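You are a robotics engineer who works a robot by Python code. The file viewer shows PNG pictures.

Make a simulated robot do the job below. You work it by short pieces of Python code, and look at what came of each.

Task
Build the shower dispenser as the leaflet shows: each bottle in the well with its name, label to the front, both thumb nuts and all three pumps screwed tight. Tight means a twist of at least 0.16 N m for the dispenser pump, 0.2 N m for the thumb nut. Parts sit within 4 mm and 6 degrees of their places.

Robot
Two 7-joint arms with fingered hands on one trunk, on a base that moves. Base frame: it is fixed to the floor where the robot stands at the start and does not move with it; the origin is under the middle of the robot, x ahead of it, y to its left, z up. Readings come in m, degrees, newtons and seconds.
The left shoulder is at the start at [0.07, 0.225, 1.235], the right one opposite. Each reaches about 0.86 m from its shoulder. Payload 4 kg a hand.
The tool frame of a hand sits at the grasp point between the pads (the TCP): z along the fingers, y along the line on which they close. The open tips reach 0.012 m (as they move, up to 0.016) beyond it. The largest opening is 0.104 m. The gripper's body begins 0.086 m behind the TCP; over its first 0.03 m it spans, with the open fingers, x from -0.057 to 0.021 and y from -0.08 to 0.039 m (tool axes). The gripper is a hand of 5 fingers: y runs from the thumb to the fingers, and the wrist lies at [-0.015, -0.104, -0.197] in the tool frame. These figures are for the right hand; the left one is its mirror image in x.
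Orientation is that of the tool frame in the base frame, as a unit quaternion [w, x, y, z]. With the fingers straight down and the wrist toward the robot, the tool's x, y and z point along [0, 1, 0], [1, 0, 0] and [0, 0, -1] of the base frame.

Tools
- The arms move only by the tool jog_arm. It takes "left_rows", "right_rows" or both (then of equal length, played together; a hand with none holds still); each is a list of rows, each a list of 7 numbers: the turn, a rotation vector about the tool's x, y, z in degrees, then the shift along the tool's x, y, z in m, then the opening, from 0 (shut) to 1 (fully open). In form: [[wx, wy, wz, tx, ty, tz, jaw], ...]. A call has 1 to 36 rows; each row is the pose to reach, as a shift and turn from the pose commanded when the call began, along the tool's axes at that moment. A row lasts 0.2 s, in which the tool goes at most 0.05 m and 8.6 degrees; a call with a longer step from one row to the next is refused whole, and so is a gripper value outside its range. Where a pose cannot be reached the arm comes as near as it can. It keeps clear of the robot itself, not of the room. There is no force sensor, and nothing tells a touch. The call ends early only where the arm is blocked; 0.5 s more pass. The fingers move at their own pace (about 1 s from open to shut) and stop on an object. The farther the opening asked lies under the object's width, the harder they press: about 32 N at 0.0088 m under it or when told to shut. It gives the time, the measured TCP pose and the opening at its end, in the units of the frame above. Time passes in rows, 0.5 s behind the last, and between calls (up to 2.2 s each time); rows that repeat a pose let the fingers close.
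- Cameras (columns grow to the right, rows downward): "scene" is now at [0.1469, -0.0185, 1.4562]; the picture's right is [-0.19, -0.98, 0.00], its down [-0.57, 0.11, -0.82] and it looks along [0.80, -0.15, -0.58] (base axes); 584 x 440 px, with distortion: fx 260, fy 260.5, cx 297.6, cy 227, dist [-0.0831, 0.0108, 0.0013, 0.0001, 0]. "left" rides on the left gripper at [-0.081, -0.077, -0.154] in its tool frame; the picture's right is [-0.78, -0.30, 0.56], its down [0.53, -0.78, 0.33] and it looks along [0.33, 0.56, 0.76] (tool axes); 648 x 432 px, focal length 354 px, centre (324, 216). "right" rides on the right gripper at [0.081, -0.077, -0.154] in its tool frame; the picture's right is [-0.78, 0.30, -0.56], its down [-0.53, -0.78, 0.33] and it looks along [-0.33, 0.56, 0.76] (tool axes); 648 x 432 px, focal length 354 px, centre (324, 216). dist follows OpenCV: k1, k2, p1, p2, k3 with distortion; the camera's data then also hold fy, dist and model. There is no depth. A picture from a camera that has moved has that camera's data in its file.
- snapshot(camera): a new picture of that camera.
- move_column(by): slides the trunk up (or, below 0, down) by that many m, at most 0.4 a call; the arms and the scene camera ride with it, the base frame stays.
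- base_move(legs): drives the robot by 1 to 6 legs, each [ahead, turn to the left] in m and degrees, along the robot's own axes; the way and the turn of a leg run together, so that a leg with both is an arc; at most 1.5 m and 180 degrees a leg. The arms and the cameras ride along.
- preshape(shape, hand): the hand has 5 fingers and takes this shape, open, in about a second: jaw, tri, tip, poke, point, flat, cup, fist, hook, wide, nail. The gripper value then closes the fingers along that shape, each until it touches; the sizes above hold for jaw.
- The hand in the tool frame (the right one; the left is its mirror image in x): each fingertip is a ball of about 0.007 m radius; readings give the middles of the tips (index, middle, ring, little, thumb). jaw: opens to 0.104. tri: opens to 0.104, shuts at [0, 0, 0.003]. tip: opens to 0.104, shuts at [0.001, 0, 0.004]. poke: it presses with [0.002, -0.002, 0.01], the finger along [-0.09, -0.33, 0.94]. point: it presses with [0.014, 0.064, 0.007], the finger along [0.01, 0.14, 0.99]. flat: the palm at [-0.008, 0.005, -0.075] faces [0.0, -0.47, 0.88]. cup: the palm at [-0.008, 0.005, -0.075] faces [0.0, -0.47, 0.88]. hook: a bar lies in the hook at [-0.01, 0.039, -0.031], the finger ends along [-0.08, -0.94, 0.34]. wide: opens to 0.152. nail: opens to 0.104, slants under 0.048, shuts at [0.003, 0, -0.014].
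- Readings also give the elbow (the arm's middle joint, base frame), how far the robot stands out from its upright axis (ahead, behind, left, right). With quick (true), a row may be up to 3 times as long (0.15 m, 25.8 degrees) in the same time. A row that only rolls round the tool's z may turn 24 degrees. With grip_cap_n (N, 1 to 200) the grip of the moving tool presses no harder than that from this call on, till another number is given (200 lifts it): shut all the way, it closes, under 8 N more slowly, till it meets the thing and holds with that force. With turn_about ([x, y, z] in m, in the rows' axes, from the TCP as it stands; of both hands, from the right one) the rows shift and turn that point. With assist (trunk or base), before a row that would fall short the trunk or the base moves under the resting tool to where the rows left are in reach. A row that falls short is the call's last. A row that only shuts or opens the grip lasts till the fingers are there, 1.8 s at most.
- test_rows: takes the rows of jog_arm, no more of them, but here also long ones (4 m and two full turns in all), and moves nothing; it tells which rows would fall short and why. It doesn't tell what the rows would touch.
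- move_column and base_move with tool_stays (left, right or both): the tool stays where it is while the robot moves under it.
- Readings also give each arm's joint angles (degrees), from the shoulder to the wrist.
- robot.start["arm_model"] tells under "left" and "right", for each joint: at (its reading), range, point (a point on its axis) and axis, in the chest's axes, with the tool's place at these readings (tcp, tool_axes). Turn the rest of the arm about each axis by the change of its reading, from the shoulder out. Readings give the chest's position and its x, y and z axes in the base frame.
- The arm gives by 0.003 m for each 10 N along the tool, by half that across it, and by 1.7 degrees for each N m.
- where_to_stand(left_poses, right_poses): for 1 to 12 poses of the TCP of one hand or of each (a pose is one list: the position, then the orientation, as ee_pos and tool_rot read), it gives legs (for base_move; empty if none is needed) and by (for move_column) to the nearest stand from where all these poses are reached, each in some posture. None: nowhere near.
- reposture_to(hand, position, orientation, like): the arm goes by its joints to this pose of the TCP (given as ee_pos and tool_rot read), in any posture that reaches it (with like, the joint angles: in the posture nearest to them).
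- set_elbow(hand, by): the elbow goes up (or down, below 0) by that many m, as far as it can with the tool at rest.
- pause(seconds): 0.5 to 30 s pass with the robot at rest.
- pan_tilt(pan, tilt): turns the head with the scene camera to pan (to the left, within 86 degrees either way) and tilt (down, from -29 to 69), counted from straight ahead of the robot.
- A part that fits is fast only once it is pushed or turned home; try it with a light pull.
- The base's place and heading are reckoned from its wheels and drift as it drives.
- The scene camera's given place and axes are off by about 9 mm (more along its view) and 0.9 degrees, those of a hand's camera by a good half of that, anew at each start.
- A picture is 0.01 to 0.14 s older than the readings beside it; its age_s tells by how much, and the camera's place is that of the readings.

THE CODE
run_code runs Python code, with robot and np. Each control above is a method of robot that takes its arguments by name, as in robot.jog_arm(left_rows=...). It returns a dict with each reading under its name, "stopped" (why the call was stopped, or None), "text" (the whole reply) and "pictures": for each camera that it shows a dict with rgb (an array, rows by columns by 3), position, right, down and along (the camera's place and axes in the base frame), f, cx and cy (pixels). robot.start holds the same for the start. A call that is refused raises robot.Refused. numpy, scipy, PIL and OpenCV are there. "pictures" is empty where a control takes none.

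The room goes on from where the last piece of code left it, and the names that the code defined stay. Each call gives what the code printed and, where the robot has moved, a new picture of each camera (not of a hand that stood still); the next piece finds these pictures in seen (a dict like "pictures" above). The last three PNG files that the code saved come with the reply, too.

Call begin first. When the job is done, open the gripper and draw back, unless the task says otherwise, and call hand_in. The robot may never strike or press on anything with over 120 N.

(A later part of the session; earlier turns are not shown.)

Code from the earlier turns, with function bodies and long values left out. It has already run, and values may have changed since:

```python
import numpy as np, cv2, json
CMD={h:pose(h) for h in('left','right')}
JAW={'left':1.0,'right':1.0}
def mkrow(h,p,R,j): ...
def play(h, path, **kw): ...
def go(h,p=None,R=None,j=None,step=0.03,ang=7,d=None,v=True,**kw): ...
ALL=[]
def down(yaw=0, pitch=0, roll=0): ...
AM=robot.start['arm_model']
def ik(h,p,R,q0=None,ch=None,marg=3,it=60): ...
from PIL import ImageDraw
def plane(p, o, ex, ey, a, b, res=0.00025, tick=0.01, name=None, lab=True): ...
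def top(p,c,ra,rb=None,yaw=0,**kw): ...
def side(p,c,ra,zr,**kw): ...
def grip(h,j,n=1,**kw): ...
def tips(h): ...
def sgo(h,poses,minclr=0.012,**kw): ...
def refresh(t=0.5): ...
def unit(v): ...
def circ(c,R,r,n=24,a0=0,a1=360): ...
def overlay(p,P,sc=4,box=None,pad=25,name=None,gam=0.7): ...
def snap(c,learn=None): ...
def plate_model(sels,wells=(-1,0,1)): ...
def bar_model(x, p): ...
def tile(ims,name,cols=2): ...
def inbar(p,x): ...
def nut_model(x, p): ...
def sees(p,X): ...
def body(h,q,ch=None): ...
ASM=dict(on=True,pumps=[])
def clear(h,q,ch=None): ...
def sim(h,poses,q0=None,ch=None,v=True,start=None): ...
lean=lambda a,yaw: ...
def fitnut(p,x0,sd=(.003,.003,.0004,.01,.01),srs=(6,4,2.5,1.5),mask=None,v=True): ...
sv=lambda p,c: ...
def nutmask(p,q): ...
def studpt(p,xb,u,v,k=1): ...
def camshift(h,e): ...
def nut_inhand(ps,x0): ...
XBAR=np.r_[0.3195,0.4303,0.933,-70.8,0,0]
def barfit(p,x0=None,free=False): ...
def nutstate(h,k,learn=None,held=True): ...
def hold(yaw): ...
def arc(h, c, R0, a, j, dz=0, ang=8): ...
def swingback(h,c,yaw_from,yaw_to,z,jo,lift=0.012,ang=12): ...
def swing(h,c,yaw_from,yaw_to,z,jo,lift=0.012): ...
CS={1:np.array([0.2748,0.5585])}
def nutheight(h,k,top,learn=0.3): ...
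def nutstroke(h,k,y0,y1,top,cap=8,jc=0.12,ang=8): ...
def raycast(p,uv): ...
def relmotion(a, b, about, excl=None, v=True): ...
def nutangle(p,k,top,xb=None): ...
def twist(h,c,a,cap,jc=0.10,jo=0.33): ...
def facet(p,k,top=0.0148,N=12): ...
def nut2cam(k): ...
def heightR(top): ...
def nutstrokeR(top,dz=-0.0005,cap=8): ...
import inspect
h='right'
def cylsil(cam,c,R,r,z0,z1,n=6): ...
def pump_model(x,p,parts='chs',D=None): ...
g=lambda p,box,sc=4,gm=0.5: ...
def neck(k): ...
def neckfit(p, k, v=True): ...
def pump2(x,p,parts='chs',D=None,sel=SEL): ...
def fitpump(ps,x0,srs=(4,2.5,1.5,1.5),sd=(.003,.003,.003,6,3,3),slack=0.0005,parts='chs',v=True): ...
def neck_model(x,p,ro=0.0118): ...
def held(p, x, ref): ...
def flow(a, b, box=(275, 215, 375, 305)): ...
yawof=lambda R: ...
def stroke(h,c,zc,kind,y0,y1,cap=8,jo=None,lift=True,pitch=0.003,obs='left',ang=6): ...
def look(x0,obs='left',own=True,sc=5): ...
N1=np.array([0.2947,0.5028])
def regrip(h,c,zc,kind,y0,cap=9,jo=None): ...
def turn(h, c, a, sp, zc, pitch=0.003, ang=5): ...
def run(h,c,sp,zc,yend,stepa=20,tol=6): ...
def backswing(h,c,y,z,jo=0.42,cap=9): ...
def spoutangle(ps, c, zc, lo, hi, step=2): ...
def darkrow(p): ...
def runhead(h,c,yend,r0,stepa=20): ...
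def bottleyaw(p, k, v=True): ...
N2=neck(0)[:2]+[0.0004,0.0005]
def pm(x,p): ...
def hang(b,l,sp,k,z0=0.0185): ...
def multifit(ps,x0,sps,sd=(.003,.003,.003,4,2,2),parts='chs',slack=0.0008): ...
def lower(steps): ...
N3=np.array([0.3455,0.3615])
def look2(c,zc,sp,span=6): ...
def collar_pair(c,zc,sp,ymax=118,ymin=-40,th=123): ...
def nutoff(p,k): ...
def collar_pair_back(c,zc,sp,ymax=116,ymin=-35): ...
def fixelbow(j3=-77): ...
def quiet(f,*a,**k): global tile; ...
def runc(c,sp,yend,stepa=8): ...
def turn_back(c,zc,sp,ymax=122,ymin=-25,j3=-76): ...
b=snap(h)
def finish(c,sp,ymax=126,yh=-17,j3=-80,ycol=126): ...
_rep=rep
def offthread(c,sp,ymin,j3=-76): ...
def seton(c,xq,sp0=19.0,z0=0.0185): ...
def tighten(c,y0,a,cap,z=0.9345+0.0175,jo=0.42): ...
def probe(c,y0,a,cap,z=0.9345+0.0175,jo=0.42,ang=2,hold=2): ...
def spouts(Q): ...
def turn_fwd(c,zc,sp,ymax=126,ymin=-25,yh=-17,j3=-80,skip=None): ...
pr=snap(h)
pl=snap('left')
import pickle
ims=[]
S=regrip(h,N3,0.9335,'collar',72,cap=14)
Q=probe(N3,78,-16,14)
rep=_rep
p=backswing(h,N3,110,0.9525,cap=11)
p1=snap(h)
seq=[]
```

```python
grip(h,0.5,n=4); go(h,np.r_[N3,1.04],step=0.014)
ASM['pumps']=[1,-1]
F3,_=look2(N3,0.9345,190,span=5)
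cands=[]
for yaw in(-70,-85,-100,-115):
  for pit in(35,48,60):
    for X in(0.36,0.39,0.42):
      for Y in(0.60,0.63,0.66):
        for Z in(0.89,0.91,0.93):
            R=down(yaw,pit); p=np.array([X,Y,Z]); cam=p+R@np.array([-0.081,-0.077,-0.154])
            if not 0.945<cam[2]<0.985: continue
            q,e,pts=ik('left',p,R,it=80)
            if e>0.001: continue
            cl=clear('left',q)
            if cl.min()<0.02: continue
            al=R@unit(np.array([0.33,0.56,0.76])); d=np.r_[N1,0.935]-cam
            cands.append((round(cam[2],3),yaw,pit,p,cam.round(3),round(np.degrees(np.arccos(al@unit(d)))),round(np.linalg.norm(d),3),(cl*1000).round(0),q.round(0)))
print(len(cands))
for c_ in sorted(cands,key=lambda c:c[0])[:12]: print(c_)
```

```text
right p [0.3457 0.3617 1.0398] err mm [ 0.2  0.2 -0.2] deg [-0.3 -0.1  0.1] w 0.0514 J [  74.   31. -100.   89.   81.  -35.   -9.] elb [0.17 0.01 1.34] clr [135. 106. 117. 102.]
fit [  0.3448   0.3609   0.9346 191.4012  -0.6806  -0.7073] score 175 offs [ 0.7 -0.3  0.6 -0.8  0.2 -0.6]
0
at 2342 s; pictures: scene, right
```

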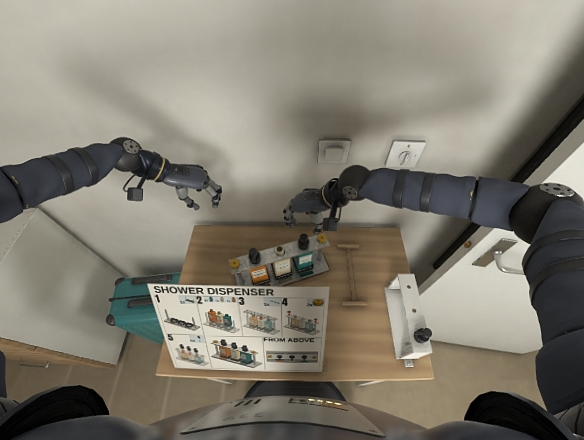

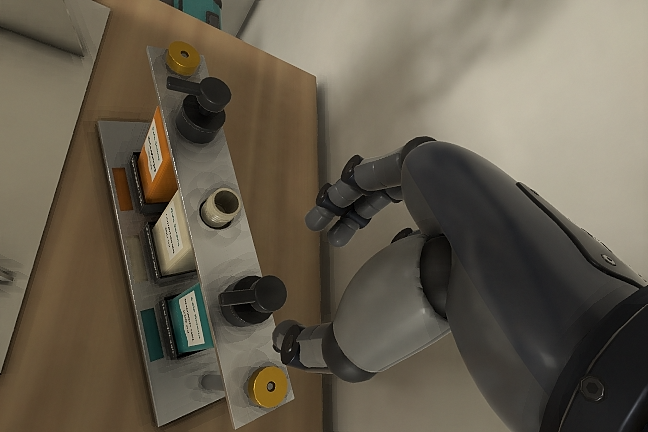

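```python
cands=[]
for yaw in(30,45,60,75,90):
  for pit in(30,45,58):
    for X in(0.27,0.31,0.35,0.39):
      for Y in(0.17,0.21,0.25):
        for Z in(0.87,0.90,0.93):
            R=down(yaw,pit); p=np.array([X,Y,Z]); cam=p+R@np.array([0.081,-0.077,-0.154])
            if not 0.94<cam[2]<0.975: continue
            al=R@unit(np.array([-0.33,0.56,0.76])); d=np.r_[N3,0.935]-cam; dd=R.T@d
            u=324+354*(dd@[-0.78,0.30,-0.56])/(dd@[-0.33,0.56,0.76]); v=216+354*(dd@[-0.53,-0.78,0.33])/(dd@[-0.33,0.56,0.76])
            if not(20<u<300 and 15<v<400 and dd@[-0.33,0.56,0.76]>0): continue
            q,e,pts=ik('right',p,R,it=80)
            if e>0.001: continue
            cl=clear('right',q); B=body('right',q); low=(B[:,2]-B[:,3]).min()
            if cl.min()<0.025 or low<0.84: continue
            cands.append((round(cam[2],3),yaw,pit,p,cam.round(3),round(u),round(v),round(np.linalg.norm(d),3),(cl*1000).round(0),round(low,3),q.round(0),pts[3].round(2)))
print(len(cands))
for c_ in sorted(cands,key=lambda c:c[0]+0.1*c[7])[:10]: print(c_)
```

```text
72
(np.float64(0.946), 30, 58, array([0.39, 0.25, 0.93]), array([0.201, 0.234, 0.946]), 119, 139, np.float64(0.193), array([ 85., 104., 209.,  47.]), np.float64(0.897), array([ 14.,  25., -46.,  59.,  26.,  39.,   7.]), array([-0.02,  0.03,  1.13]))
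(np.float64(0.946), 30, 58, array([0.39, 0.21, 0.93]), array([0.201, 0.194, 0.946]), 59, 99, np.float64(0.221), array([115., 104., 174.,  79.]), np.float64(0.897), array([ 18.,  31., -54.,  57.,  34.,  44.,   7.]), array([-0.01,  0.  ,  1.15]))
(np.float64(0.946), 45, 58, array([0.39, 0.25, 0.93]), array([0.212, 0.186, 0.946]), 146, 152, np.float64(0.221), array([130., 104., 156.,  53.]), np.float64(0.897), array([  45.,   29., -111.,   47.,   67.,   64.,    9.]), array([0.09, 0.02, 1.21]))
(np.float64(0.946), 30, 58, array([0.35, 0.25, 0.93]), array([0.161, 0.234, 0.946]), 166, 164, np.float64(0.224), array([ 62., 144., 227.,  48.]), np.float64(0.897), array([  5.,  25., -37.,  67.,  17.,  37.,   9.]), array([-0.07,  0.03,  1.12]))
(np.float64(0.946), 60, 58, array([0.39, 0.25, 0.93]), array([0.234, 0.142, 0.946]), 176, 168, np.float64(0.246), array([180.,  97., 118.,  54.]), np.float64(0.897), array([  32.,   15.,  -30.,   20.,  147.,  -75., -135.]), array([0.07, 0.08, 1.16]))
(np.float64(0.946), 45, 58, array([0.35, 0.25, 0.93]), array([0.172, 0.186, 0.946]), 194, 179, np.float64(0.247), array([112., 145., 156.,  49.]), np.float64(0.897), array([ 38.,  35., -99.,  58.,  59.,  59.,   4.]), array([ 0.06, -0.02,  1.2 ]))
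(np.float64(0.946), 30, 58, array([0.35, 0.21, 0.93]), array([0.161, 0.194, 0.946]), 116, 131, np.float64(0.249), array([ 98., 144., 192.,  72.]), np.float64(0.897), array([  7.,  31., -43.,  66.,  25.,  41.,   8.]), array([-0.06, -0.  ,  1.14]))
(np.float64(0.946), 45, 58, array([0.39, 0.21, 0.93]), array([0.212, 0.146, 0.946]), 109, 126, np.float64(0.254), array([164., 104., 120.,  79.]), np.float64(0.897), array([  45.,   31., -114.,   43.,   67.,   68.,   13.]), array([0.09, 0.01, 1.21]))
(np.float64(0.946), 30, 58, array([0.31, 0.25, 0.93]), array([0.121, 0.234, 0.946]), 199, 181, np.float64(0.258), array([ 50., 184., 248.,  62.]), np.float64(0.897), array([ -4.,  24., -30.,  74.,   9.,  36.,  11.]), array([-0.12,  0.03,  1.12]))
(np.float64(0.954), 30, 45, array([0.39, 0.25, 0.9 ]), array([0.208, 0.238, 0.954]), 158, 77, np.float64(0.185), array([ 83., 100., 209.,  28.]), np.float64(0.87), array([ 14.,  25., -43.,  64.,  19.,  22.,  11.]), array([-0.03,  0.03,  1.13]))
at 2342 s; pictures: none, as the robot has not moved
```

```python
sgo(h,[(np.r_[N3,1.05],down(20)),([0.33,0.27,1.06],down(5))],v=False); fixelbow(-62)
PATH=[([0.36,0.25,1.02],down(5,18)),([0.38,0.24,0.98],down(8,35)),([0.39,0.24,0.95],down(12,48)),([0.39,0.24,0.93],down(18,58))]
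o=sim(h,PATH)
r=robot.test_rows(right_rows=[mkrow(h,np.array(p,float),R,JAW[h]) for p,R in PATH]); print(r['text'][:500])
R=PATH[-1][1]; print('cam',PATH[-1][0]+R@np.array([0.081,-0.077,-0.154]))
```

```text
right p [0.329  0.2698 1.0611] err mm [0. 0. 0.] deg [0. 0. 0.] w 0.0514 J [ 47.  39. -70. 112.  24. -77.  64.] elb [ 0.09 -0.03  1.25] clr [130. 120. 165. 106.]
[0.36 0.25 1.02] q [ 37.  41. -72. 108.  -5. -60.  76.] e 0.0000 elb [ 0.05 -0.04  1.22] leaf/wall/door/asm [ 82. 108. 176. 105.]
[0.38 0.24 0.98] q [ 26.  39. -69.  96. -42. -45.  97.] e 0.0000 elb [ 0.01 -0.03  1.19] leaf/wall/door/asm [ 22. 108. 209.  73.]
[0.39 0.24 0.95] q [ 21.  34. -67.  80. -80. -42. 128.] e 0.0000 elb [-0.   -0.01  1.16] leaf/wall/door/asm [ 27. 101. 219.  46.]
[0.39 0.24 0.93] q [  24.   30.  -75.   63. -103.  -52.  155.] e 0.0000 elb [0.01 0.01 1.16] leaf/wall/door/asm [ 55. 102. 210.  45.]
every row is in reach
right fingertips at the last pose, as now bent (base frame): [[0.865, -0.194, 0.954], [0.855, -0.209, 0.954], [0.787, -0.185, 0.952], [0.775, -0.19, 0.955], [0.83, -0.181, 0.898]]
cam [0.202  0.2641 0.9463]
at 2348 s; pictures: scene, right
```

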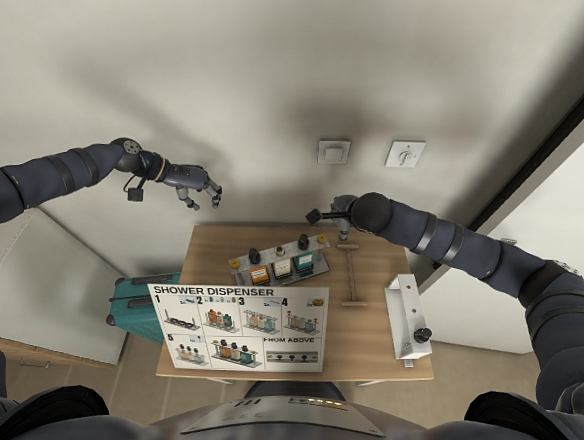

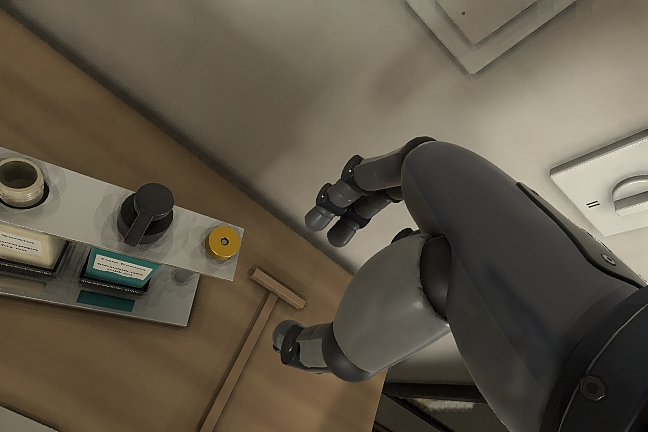

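```python
PATH=[([0.36,0.235,1.02],down(5,18)),([0.385,0.222,0.98],down(8,35)),([0.395,0.222,0.95],down(10,48)),([0.395,0.222,0.927],down(12,58))]
sgo(h,PATH,minclr=0.025,step=0.02,ang=5)
refresh(1.0); sv=snap(h,learn=0.5); print(sv['position'])
tile([side(sv,np.r_[N3,0.94],0.035,(0.91,0.995),res=0.0001),side(sv,np.r_[N1,0.94],0.035,(0.91,0.995),res=0.0001)],'a.png')
```

```text
right p [0.3601 0.2342 1.0191] err mm [ 0.1 -0.8 -0.9] deg [-0.3 -0.3 -0.1] w 0.0514 J [ 36.  43. -70. 108.  -5. -59.  75.] elb [ 0.04 -0.05  1.22] clr [ 81. 109. 200. 119.]
right p [0.3851 0.2223 0.9789] err mm [ 0.1  0.3 -1.1] deg [-0.2 -0.2 -0.4] w 0.0514 J [ 25.  40. -67.  95. -42. -43.  98.] elb [ 0.   -0.04  1.19] clr [ 30. 103. 216.  81.]
right p [0.396  0.2209 0.9499] err mm [ 1.  -1.1 -0.1] deg [-0.1 -0.2 -0.5] w 0.0514 J [ 20.  34. -65.  79. -80. -42. 128.] elb [-0.01 -0.01  1.16] clr [ 55.  95. 214.  61.]
right p [0.3962 0.2197 0.9262] err mm [ 1.2 -2.3 -0.8] deg [-0.1  0.  -0.2] w 0.0514 J [  22.   29.  -71.   62. -100.  -53.  150.] elb [0.01 0.02 1.15] clr [ 77.  99. 216.  59.]
[0.2115 0.2627 0.9414]
at 2353 s; pictures: scene, right, a.png
```

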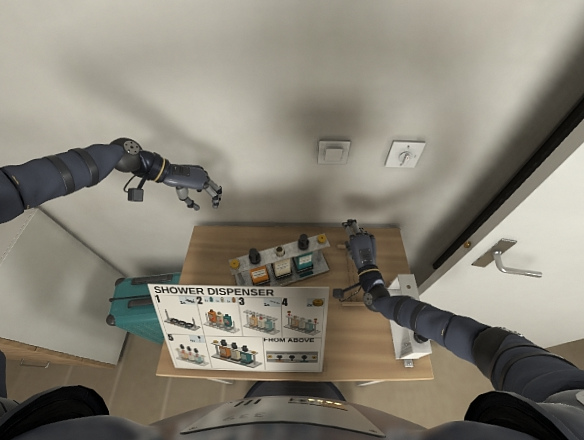

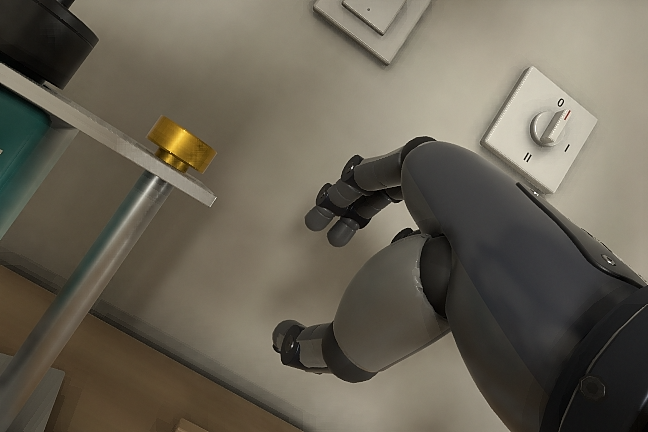

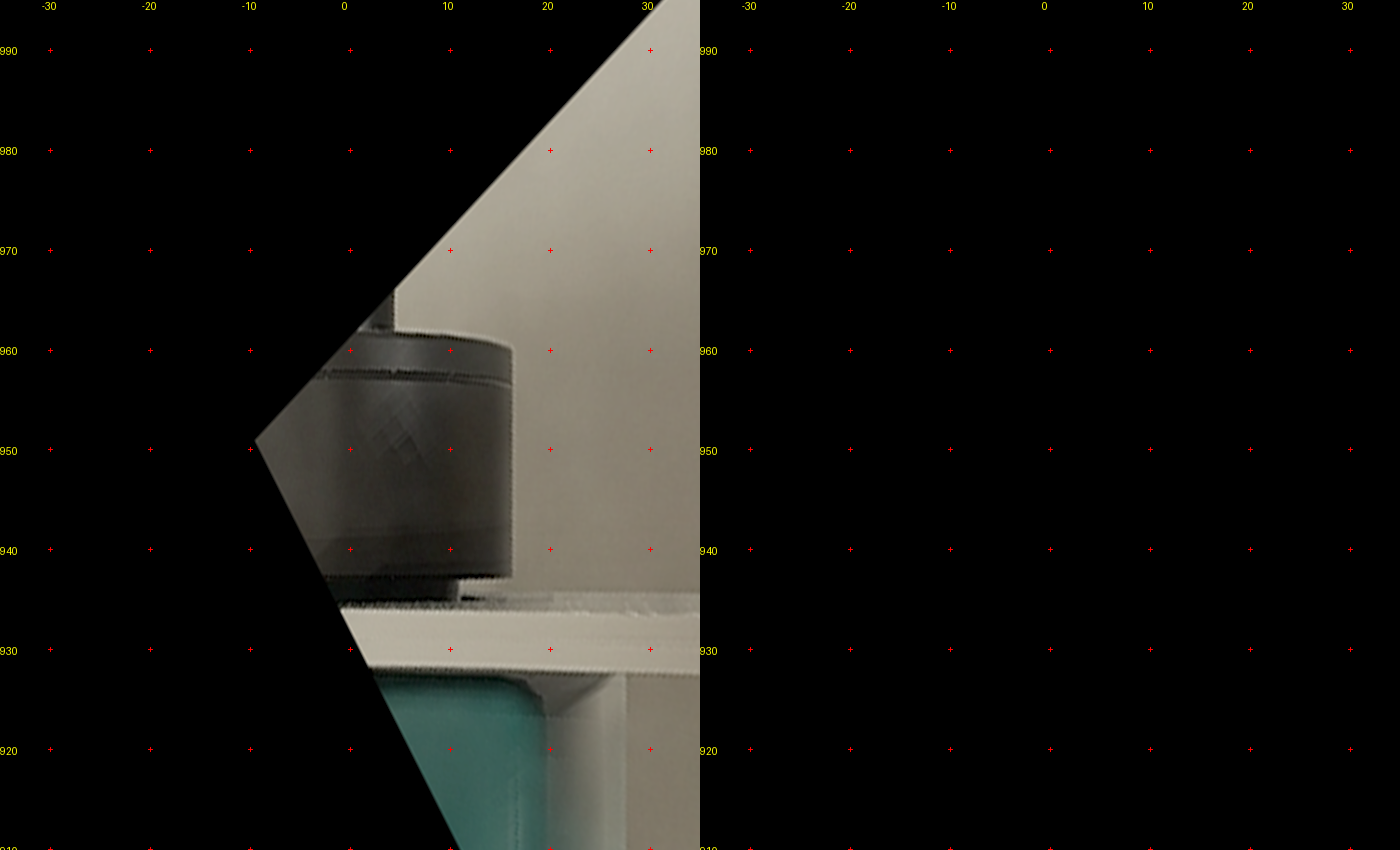

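```python
idx=[i for i,p in enumerate(ALL) if p['cam']=='right' and i>S[0]['id'] and i<Q[-1]['id']+1]
print([(i,round(yawof(ALL[i]['T'][1]))) for i in idx])
ims=[]
for i in idx[:12]:
    p=ALL[i]; im=top(p,np.r_[p['T'][0][:2],0.9345+0.0495],0.04,0.04,yaw=0,res=0.00025,tick=None); d=ImageDraw.Draw(im); d.text((5,5),'%d hand %d'%(i,round(yawof(p['T'][1]))),fill=(255,255,0))
    for a in(165,180,195,210,225):
        u=np.array([-np.sin(np.radians(a)),-np.cos(np.radians(a))]); d.line([*(160+u*135),*(160+u*155)],fill=(255,0,0))
    ims.append(im)
tile(ims,'a.png',6)
```

```text
[(956, 72), (957, 72), (958, 112), (959, 112), (960, 105), (961, 98), (962, 91), (963, 84), (964, 77), (965, 71), (966, 63), (967, 78), (968, 62), (969, 62), (970, 62), (971, 62)]
at 2353 s; pictures: a.png
```

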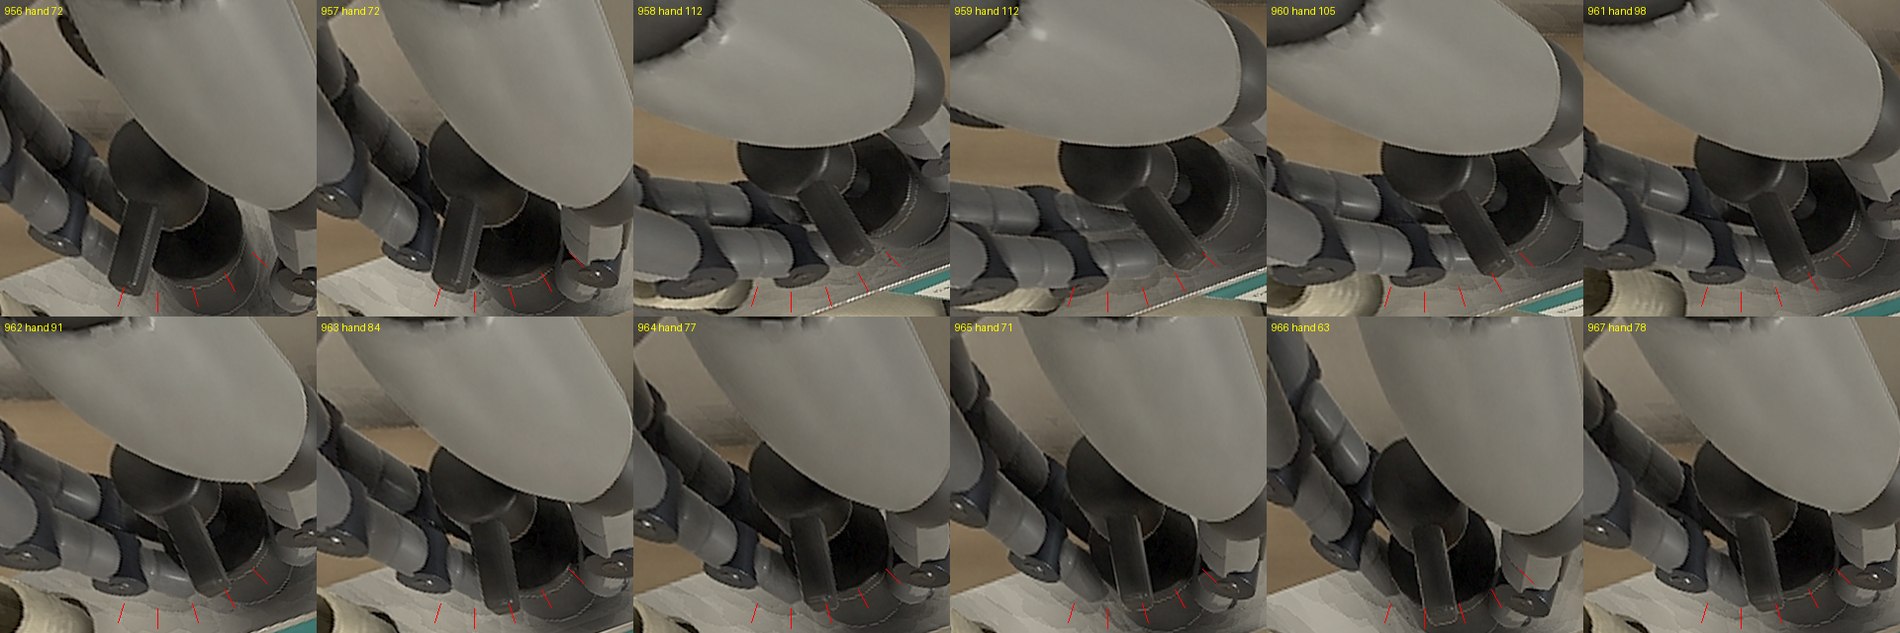

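```python
opts=[]
for yaw in(18,24,30,36):
  for X in(0.33,0.36,0.39):
    for Y in(0.24,0.255):
        R=down(yaw,58); p=np.array([X,Y,0.925]); o=sim(h,[(p,R)],v=False)[0]; cam=p+R@np.array([0.081,-0.077,-0.154]); uv=[]
        for c_ in(N3,N2,N1):
            dd=R.T@(np.r_[c_,0.945]-cam); w=dd@[-0.33,0.56,0.76]; uv+= [round(324+354*(dd@[-0.78,0.30,-0.56])/w),round(216+354*(dd@[-0.53,-0.78,0.33])/w)]
        print(yaw,X,Y,'e %.4f'%o[1],o[0].round(0),(o[3]*1000).round(0),uv)
print(AM[h]['range'])
```

```text
18 0.33 0.24 e 0.0000 [  17.   34.  -75.   72. -103.  -55.  149.] [ 28. 120. 219.  52.] [162, 130, 19, 37, -175, -91]
18 0.33 0.255 e 0.0000 [  17.   32.  -74.   72. -102.  -55.  148.] [ 18. 120. 221.  46.] [185, 145, 46, 53, -144, -71]
18 0.36 0.24 e 0.0000 [  21.   32.  -75.   67. -103.  -54.  152.] [ 48. 116. 216.  48.] [138, 113, -39, -3, -297, -173]
18 0.36 0.255 e 0.0000 [  21.   30.  -75.   67. -103.  -53.  151.] [ 41. 116. 220.  42.] [164, 130, -8, 17, -258, -147]
18 0.39 0.24 e 0.0000 [  24.   29.  -75.   62. -104.  -52.  156.] [ 70. 104. 211.  47.] [103, 88, -129, -64, -503, -311]
18 0.39 0.255 e 0.0000 [  24.   28.  -75.   62. -103.  -52.  154.] [ 65. 101. 217.  32.] [135, 109, -89, -38, -449, -276]
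24 0.33 0.24 e 0.0000 [  21.   36.  -78.   71. -108.  -54.  157.] [ 45. 120. 210.  52.] [174, 138, 49, 57, -104, -43]
24 0.33 0.255 e 0.0000 [  20.   34.  -78.   71. -107.  -54.  155.] [ 32. 120. 216.  46.] [194, 151, 70, 70, -81, -29]
24 0.36 0.24 e 0.0000 [  24.   34.  -79.   66. -108.  -53.  160.] [ 60. 116. 201.  48.] [148, 120, -3, 22, -194, -103]
24 0.36 0.255 e 0.0000 [  24.   32.  -78.   66. -108.  -52.  158.] [ 50. 116. 209.  42.] [171, 135, 22, 38, -167, -86]
24 0.39 0.24 e 0.0000 [  27.   31.  -79.   60. -109.  -52.  164.] [ 76. 101. 195.  52.] [112, 95, -77, -29, -331, -195]
24 0.39 0.255 e 0.0000 [  27.   29.  -79.   60. -109.  -51.  162.] [ 72. 101. 204.  37.] [139, 113, -48, -10, -299, -174]
30 0.33 0.24 e 0.0000 [  24.   37.  -82.   68. -113.  -54.  165.] [ 60. 120. 194.  52.] [186, 146, 76, 75, -47, -5]
30 0.33 0.255 e 0.0000 [  24.   36.  -82.   69. -113.  -53.  163.] [ 51. 120. 202.  46.] [204, 158, 93, 86, -30, 6]
30 0.36 0.24 e 0.0000 [  27.   35.  -83.   63. -114.  -53.  169.] [ 71. 110. 186.  49.] [159, 128, 29, 44, -117, -52]
30 0.36 0.255 e 0.0000 [  27.   33.  -83.   63. -113.  -52.  167.] [ 65. 110. 194.  42.] [179, 141, 49, 56, -99, -40]
30 0.39 0.24 e 0.0015 [  44.   30. -114.   57.  -90.  -65.  169.] [ 78. 100. 178.  55.] [122, 103, -34, 1, -216, -118]
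30 0.39 0.255 e 0.0001 [  36.   30.  -95.   57. -104.  -57.  169.] [ 76. 100. 186.  42.] [146, 118, -12, 15, -196, -105]
36 0.33 0.24 e 0.0002 [  37.   37. -105.   65. -105.  -63.  169.] [ 68. 115. 172.  52.] [197, 154, 100, 91, -1, 26]
36 0.33 0.255 e 0.0000 [  31.   37.  -94.   66. -112.  -57.  169.] [ 63. 115. 183.  46.] [214, 165, 115, 100, 12, 34]
36 0.36 0.24 e 0.0087 [  49.   31. -127.   62.  -87.  -71.  169.] [ 74. 107. 170.  51.] [170, 135, 58, 63, -58, -12]
36 0.36 0.255 e 0.0037 [  47.   30. -122.   61.  -90.  -68.  169.] [ 72. 107. 177.  43.] [188, 147, 74, 73, -44, -3]
36 0.39 0.24 e 0.0240 [  51.   30. -126.   59.  -85.  -68.  169.] [ 79. 100. 166.  58.] [133, 111, 3, 26, -133, -63]
36 0.39 0.255 e 0.0182 [  45.   31. -113.   59.  -95.  -62.  169.] [ 78. 100. 177.  47.] [153, 123, 20, 37, -119, -54]
[[-66.0, 170.0], [-23.0, 147.0], [-147.0, 147.0], [2.0, 144.0], [-164.0, 164.0], [-115.0, 115.0], [-172.0, 172.0]]
at 2353 s; pictures: none, as the robot has not moved
```

```python
N1=np.array([0.2947,0.5028]); N3=np.array([0.3455,0.3615])
sgo(h,[([0.33,0.255,0.925],down(30,58))],step=0.02,ang=5)
sv=snap('right')
N2=neck(0)[:2]+[0.0004,0.0005]
print(sv['position'])
import inspect
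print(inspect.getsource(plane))
a=side(sv,N3,0.04,(0.92,1.0)); b=side(sv,N2,0.04,(0.92,1.0))
tile([a,b],'a.png',2)
```

```text
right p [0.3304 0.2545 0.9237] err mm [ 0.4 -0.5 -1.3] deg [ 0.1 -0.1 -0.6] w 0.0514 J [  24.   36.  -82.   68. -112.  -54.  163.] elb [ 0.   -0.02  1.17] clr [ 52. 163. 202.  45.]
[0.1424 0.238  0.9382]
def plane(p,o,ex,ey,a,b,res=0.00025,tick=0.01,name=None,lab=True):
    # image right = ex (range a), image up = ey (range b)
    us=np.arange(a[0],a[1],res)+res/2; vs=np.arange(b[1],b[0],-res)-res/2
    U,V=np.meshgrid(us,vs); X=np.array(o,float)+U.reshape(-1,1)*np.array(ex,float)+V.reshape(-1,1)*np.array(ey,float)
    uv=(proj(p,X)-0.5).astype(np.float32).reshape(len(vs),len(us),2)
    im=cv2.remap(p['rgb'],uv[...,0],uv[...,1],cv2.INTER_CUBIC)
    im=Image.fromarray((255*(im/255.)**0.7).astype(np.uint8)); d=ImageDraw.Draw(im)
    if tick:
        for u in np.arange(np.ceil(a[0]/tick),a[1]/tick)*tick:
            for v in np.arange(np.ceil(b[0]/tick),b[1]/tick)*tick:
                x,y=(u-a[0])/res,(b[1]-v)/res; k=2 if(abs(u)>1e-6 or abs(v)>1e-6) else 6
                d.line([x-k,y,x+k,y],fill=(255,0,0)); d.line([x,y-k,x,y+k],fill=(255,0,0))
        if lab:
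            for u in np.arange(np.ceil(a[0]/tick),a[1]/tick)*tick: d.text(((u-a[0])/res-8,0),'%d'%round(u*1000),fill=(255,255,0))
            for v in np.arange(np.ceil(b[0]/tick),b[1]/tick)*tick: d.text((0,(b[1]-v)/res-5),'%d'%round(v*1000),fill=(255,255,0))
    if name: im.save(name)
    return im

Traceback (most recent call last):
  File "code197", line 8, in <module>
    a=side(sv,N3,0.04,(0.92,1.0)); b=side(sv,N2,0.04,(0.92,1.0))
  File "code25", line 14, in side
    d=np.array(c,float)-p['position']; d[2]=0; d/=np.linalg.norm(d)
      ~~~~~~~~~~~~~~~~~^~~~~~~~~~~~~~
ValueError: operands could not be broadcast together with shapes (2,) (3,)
at 2355 s; pictures: scene, right
```

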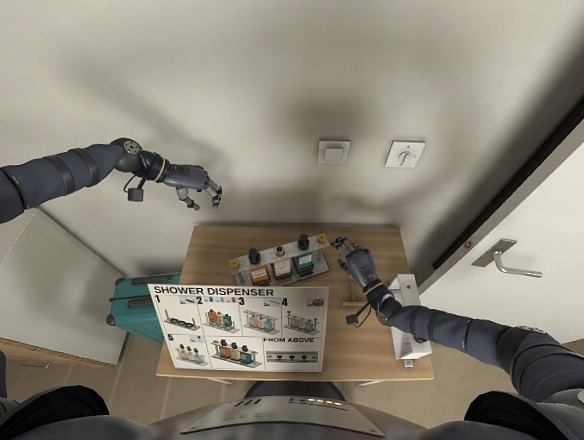

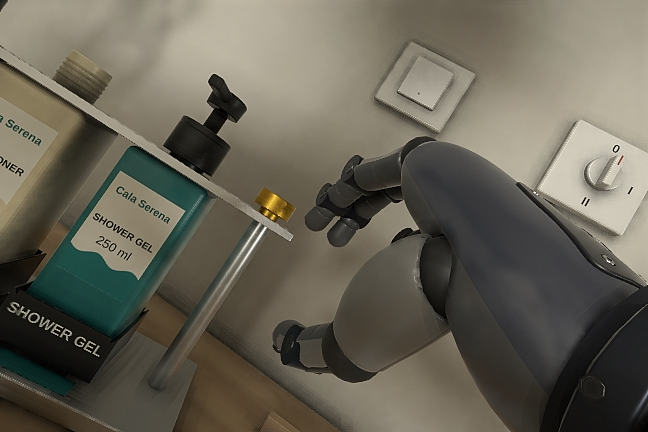

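```python
a=side(sv,np.r_[N3,0],0.03,(0.92,0.995),res=0.0001,tick=0.005); b=side(sv,np.r_[N2,0],0.03,(0.92,0.995),res=0.0001,tick=0.005)
tile([a,b],'a.png',2)
```

```text
at 2355 s; pictures: a.png
```

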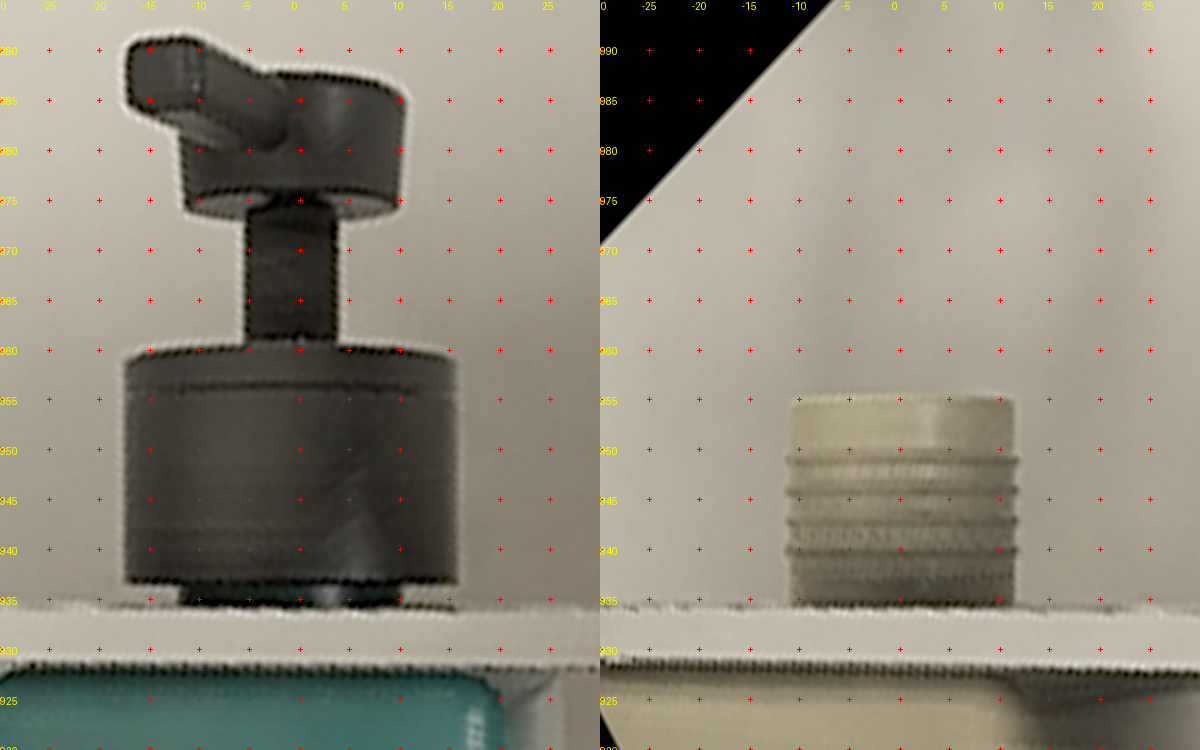

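```python
sgo(h,[([0.36,0.24,0.93],down(20,58)),([0.395,0.222,0.95],down(10,48)),([0.385,0.222,0.98],down(8,35)),([0.36,0.235,1.02],down(5,18)),([0.33,0.27,1.06],down(5))],step=0.02,ang=5,v=False)
rep(h)
ASM['pumps']=[1]
sgo(h,[(np.r_[N3,1.04],down(10))],v=False,ang=8); fixelbow(-77)
sgo(h,[(np.r_[N3,1.012],down(50)),(np.r_[N3,1.012],down(88))],v=False,ang=8)
x,ims=look2(N3,0.9345,191); tile(ims,'a.png',2); rep(h)
```

```text
right p [0.3311 0.2701 1.0572] err mm [ 1.1  0.1 -2.8] deg [-0.3 -0.  -0.1] w 0.0514 J [ 44.  37. -66. 112.  22. -78.  62.] elb [ 0.08 -0.03  1.23] clr [130. 119. 175. 104.]
right p [0.3466 0.3608 1.0386] err mm [0. 0. 0.] deg [0. 0. 0.] w 0.0514 J [ 52.  25. -77. 100.  22. -75.  65.] elb [0.13 0.04 1.24] clr [136. 110. 167. 104.]
fit [  0.3451   0.3606   0.9342 191.1029  -0.6404  -1.0232] score 169 offs [ 0.7 -0.2  0.2 -0.8  0.1 -0.2]
right p [0.3449 0.362  1.012 ] err mm [-0.6  0.5  0. ] deg [ 0.1 -0.3 -0.2] w 0.0514 J [ 63.  26. -86.  76.  96. -48. -49.] elb [0.16 0.03 1.29] clr [125. 112. 140.  72.]
at 2368 s; pictures: scene, right, a.png
```

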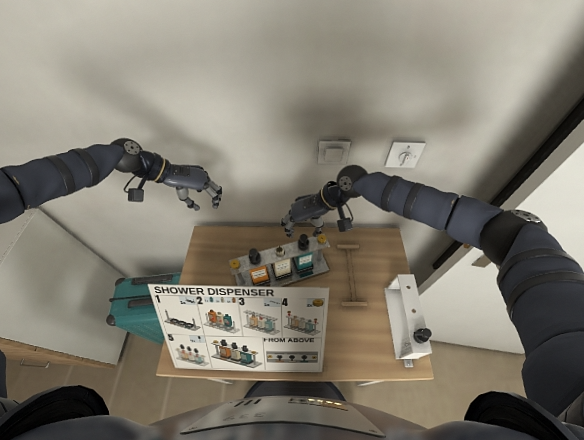

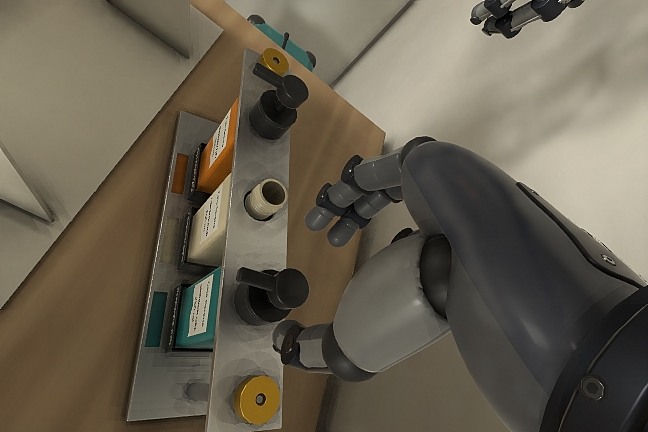

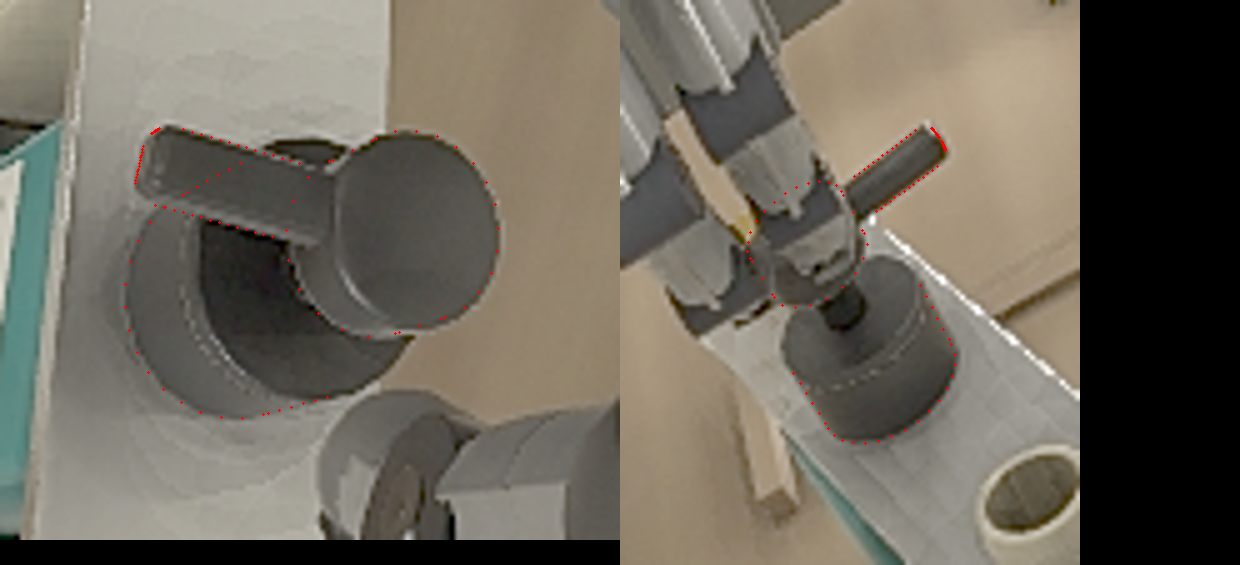

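```python
grip(h,0.46)
sgo(h,[(np.r_[N3,1.012],down(98))],v=False)
sgo(h,[(np.r_[N3,0.952],down(98))],step=0.012,v=False,minclr=0.008)
Q=tighten(N3,98,-16,22); spouts([Q[0],Q[3]])
tile([g(p,(170,130,430,370),2.3) for p in Q],'a.png',2)
```

```text
moved mm [ 0.57 -0.45 -0.05] deg [-0.033 -0.002 -0.081] n 280 med 0.25
hold: moved mm [ 0.01 -0.04  0.12] deg [-0.026 -0.035  0.112] n 254 med 0.09
let go: moved mm [1.02 0.13 0.59] deg [ 0.019 -0.042 -0.719] n 242 med 0.19
cap 22 w 0.0219 0.0205 tips [  8.9  15.7  -8.   20.1  -3.8 -20.6] torque about 0.42 N m
hand,spout,score [(98.1, 191.3, 46), (81.9, 191.7, 47)]
at 2380 s; pictures: scene, right, a.png
```

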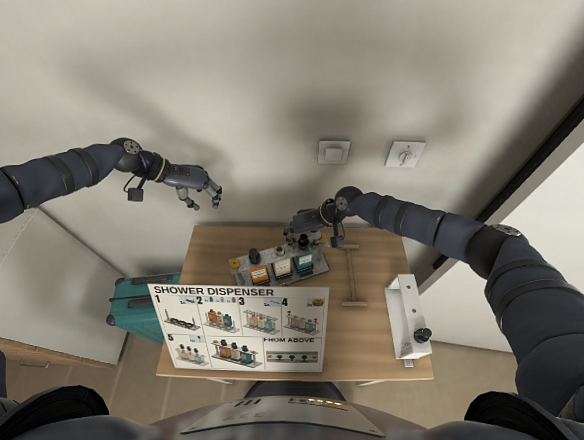

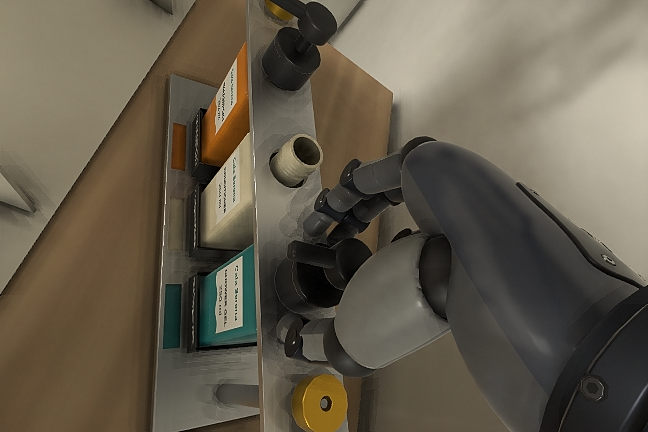

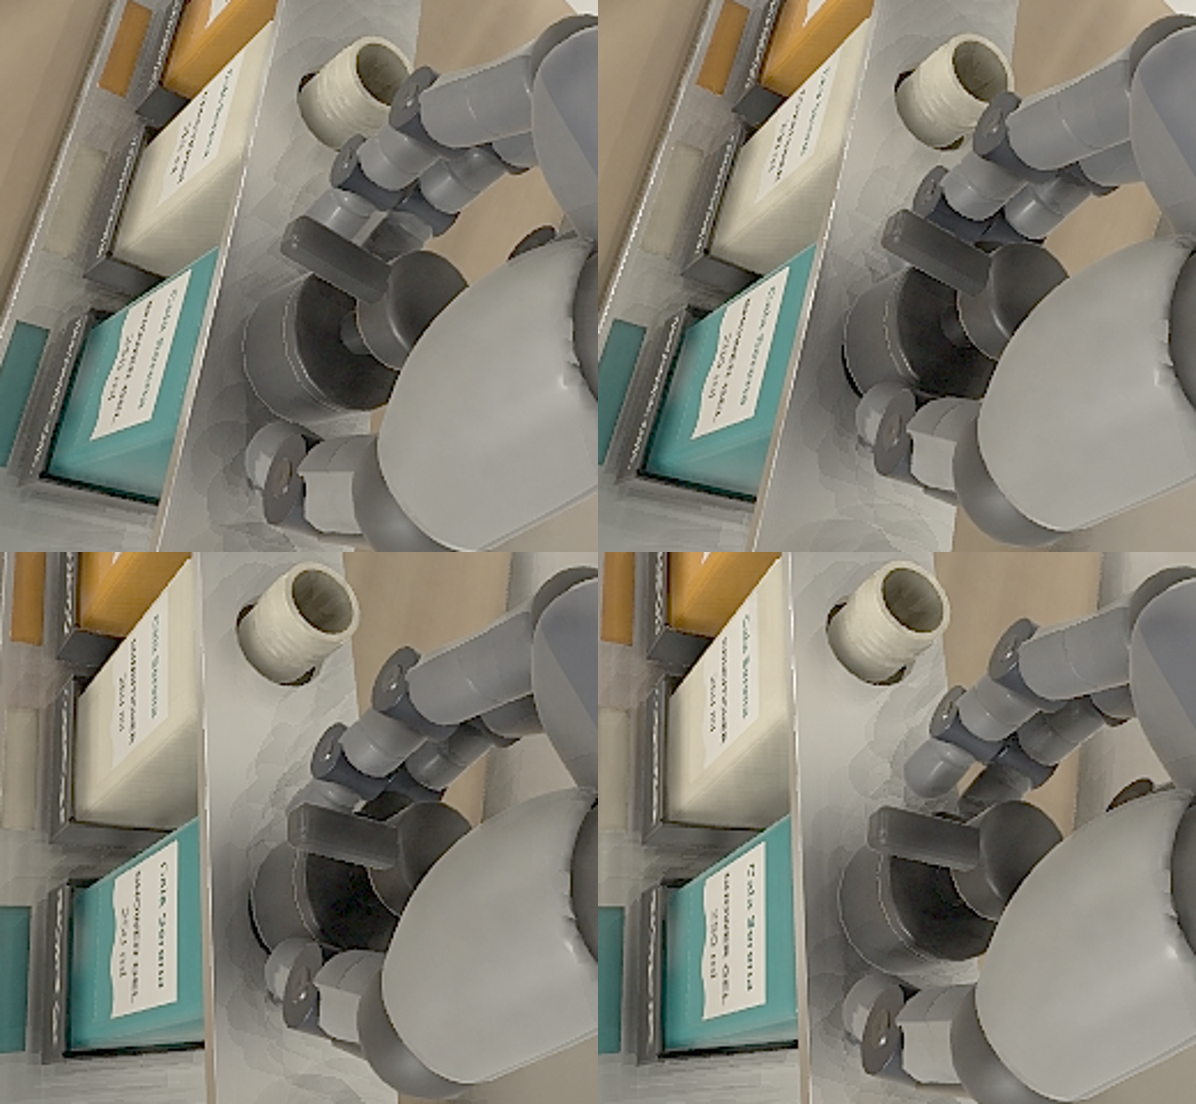

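```python
Q=probe(N3,84,12,7); spouts([Q[0],Q[-1]])
tile([g(p,(170,130,430,370),2.3) for p in (Q[0],Q[1],Q[-2],Q[-1])],'a.png',2)
```

```text
cap 7 tips before [  9.   19.5  -8.5  20.2   0.1 -21.2]
   to rest: mm [0.11 0.45 0.13] deg [-0.019  0.004  0.919] tips [  9.   19.5  -8.6  19.1   2.7 -20.7]
   to rest: mm [-0.13  0.19  0.17] deg [0.003 0.003 0.107] tips [  9.   19.5  -8.6  19.1   2.7 -20.7]
   to rest: mm [-0.05  0.19  0.33] deg [ 0.01  -0.006  0.154] tips [  9.   19.5  -8.6  19.1   2.7 -20.7]
hand,spout,score [(83.8, 191.4, 51), (95.7, 194.3, 50)]
at 2388 s; pictures: scene, right, a.png
```

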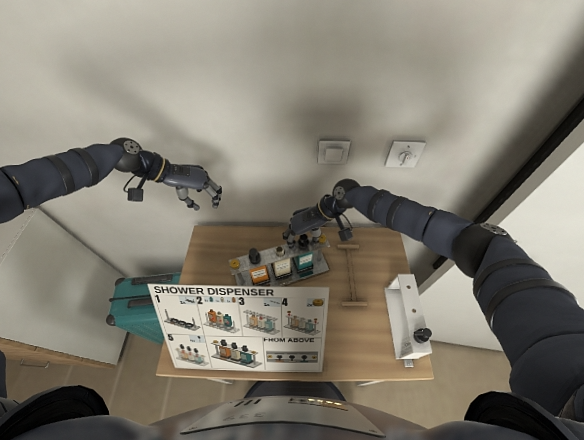

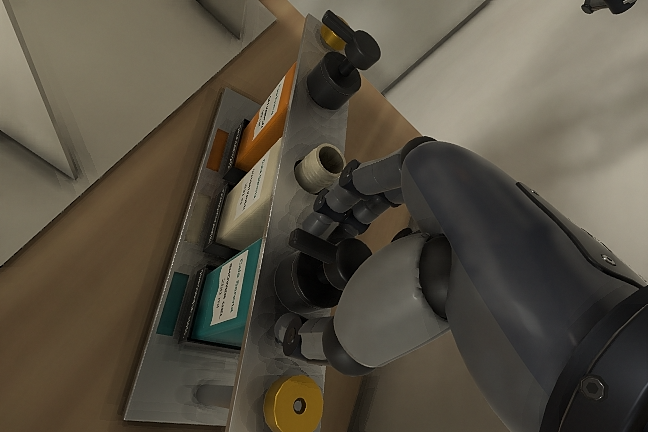

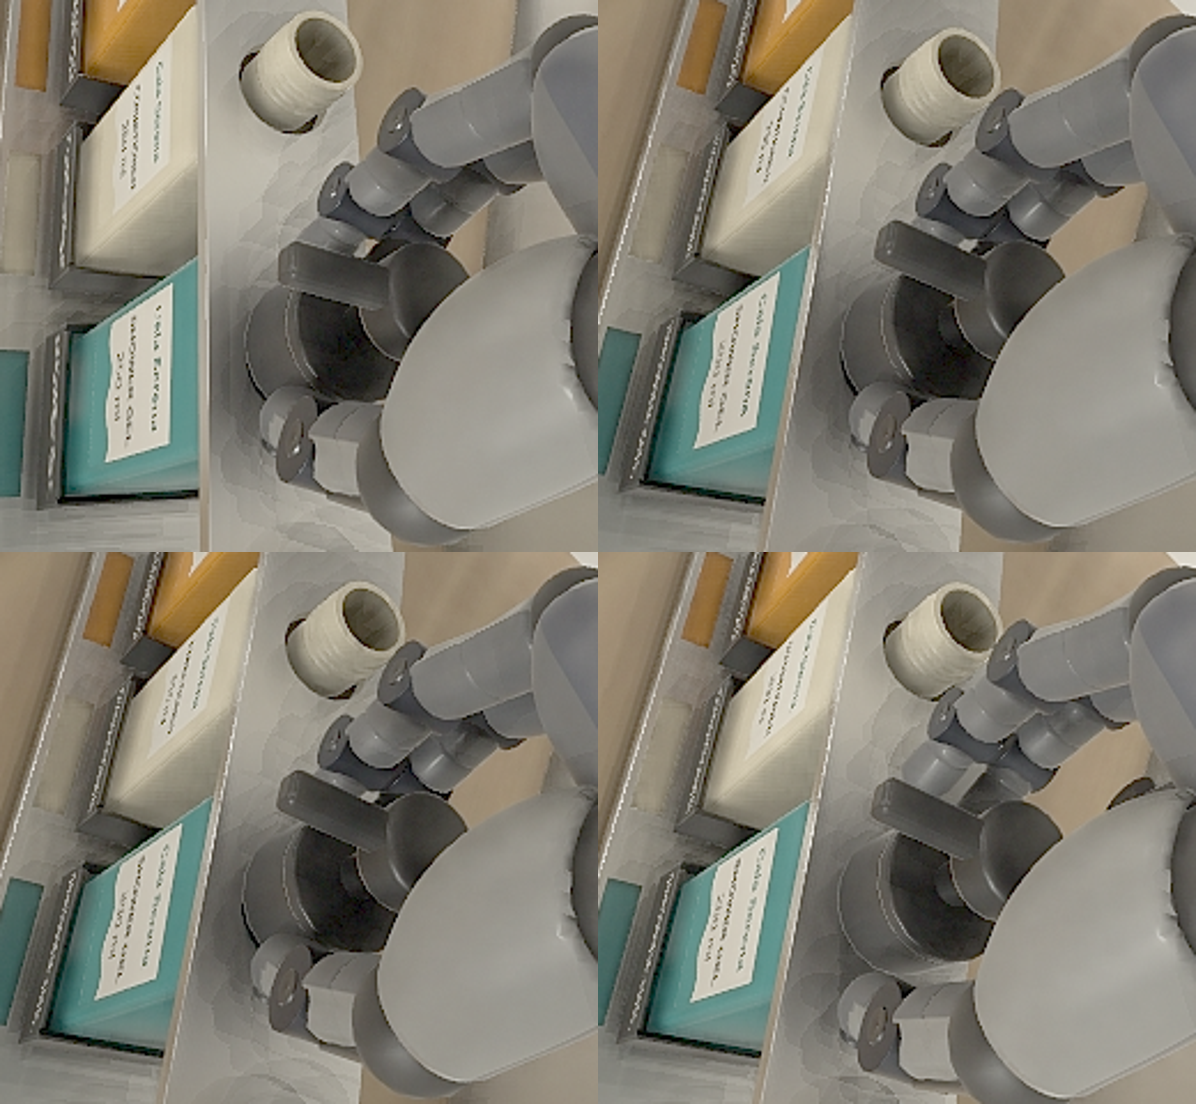

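```python
Q=probe(N3,86,12,14); spouts([Q[0],Q[-1]])
tile([g(p,(170,130,430,370),2.3) for p in (Q[0],Q[1],Q[-2],Q[-1])],'a.png',2)
```

```text
cap 14 tips before [  8.8  18.5  -8.4  20.    0.5 -21.2]
   to rest: mm [0.18 0.73 1.03] deg [-0.109 -0.364  1.063] tips [  8.8  18.5  -9.1  19.1   3.2 -20.2]
   to rest: mm [0.06 0.59 0.9 ] deg [ 0.023 -0.067  0.259] tips [  8.8  18.5  -9.1  19.1   3.2 -20.2]
   to rest: mm [0.07 0.61 0.86] deg [ 0.012 -0.04   0.312] tips [  8.8  18.5  -9.1  19.1   2.6 -20. ]
hand,spout,score [(86.2, 192.7, 50), (97.9, 194.1, 49)]
at 2396 s; pictures: scene, a.png
```

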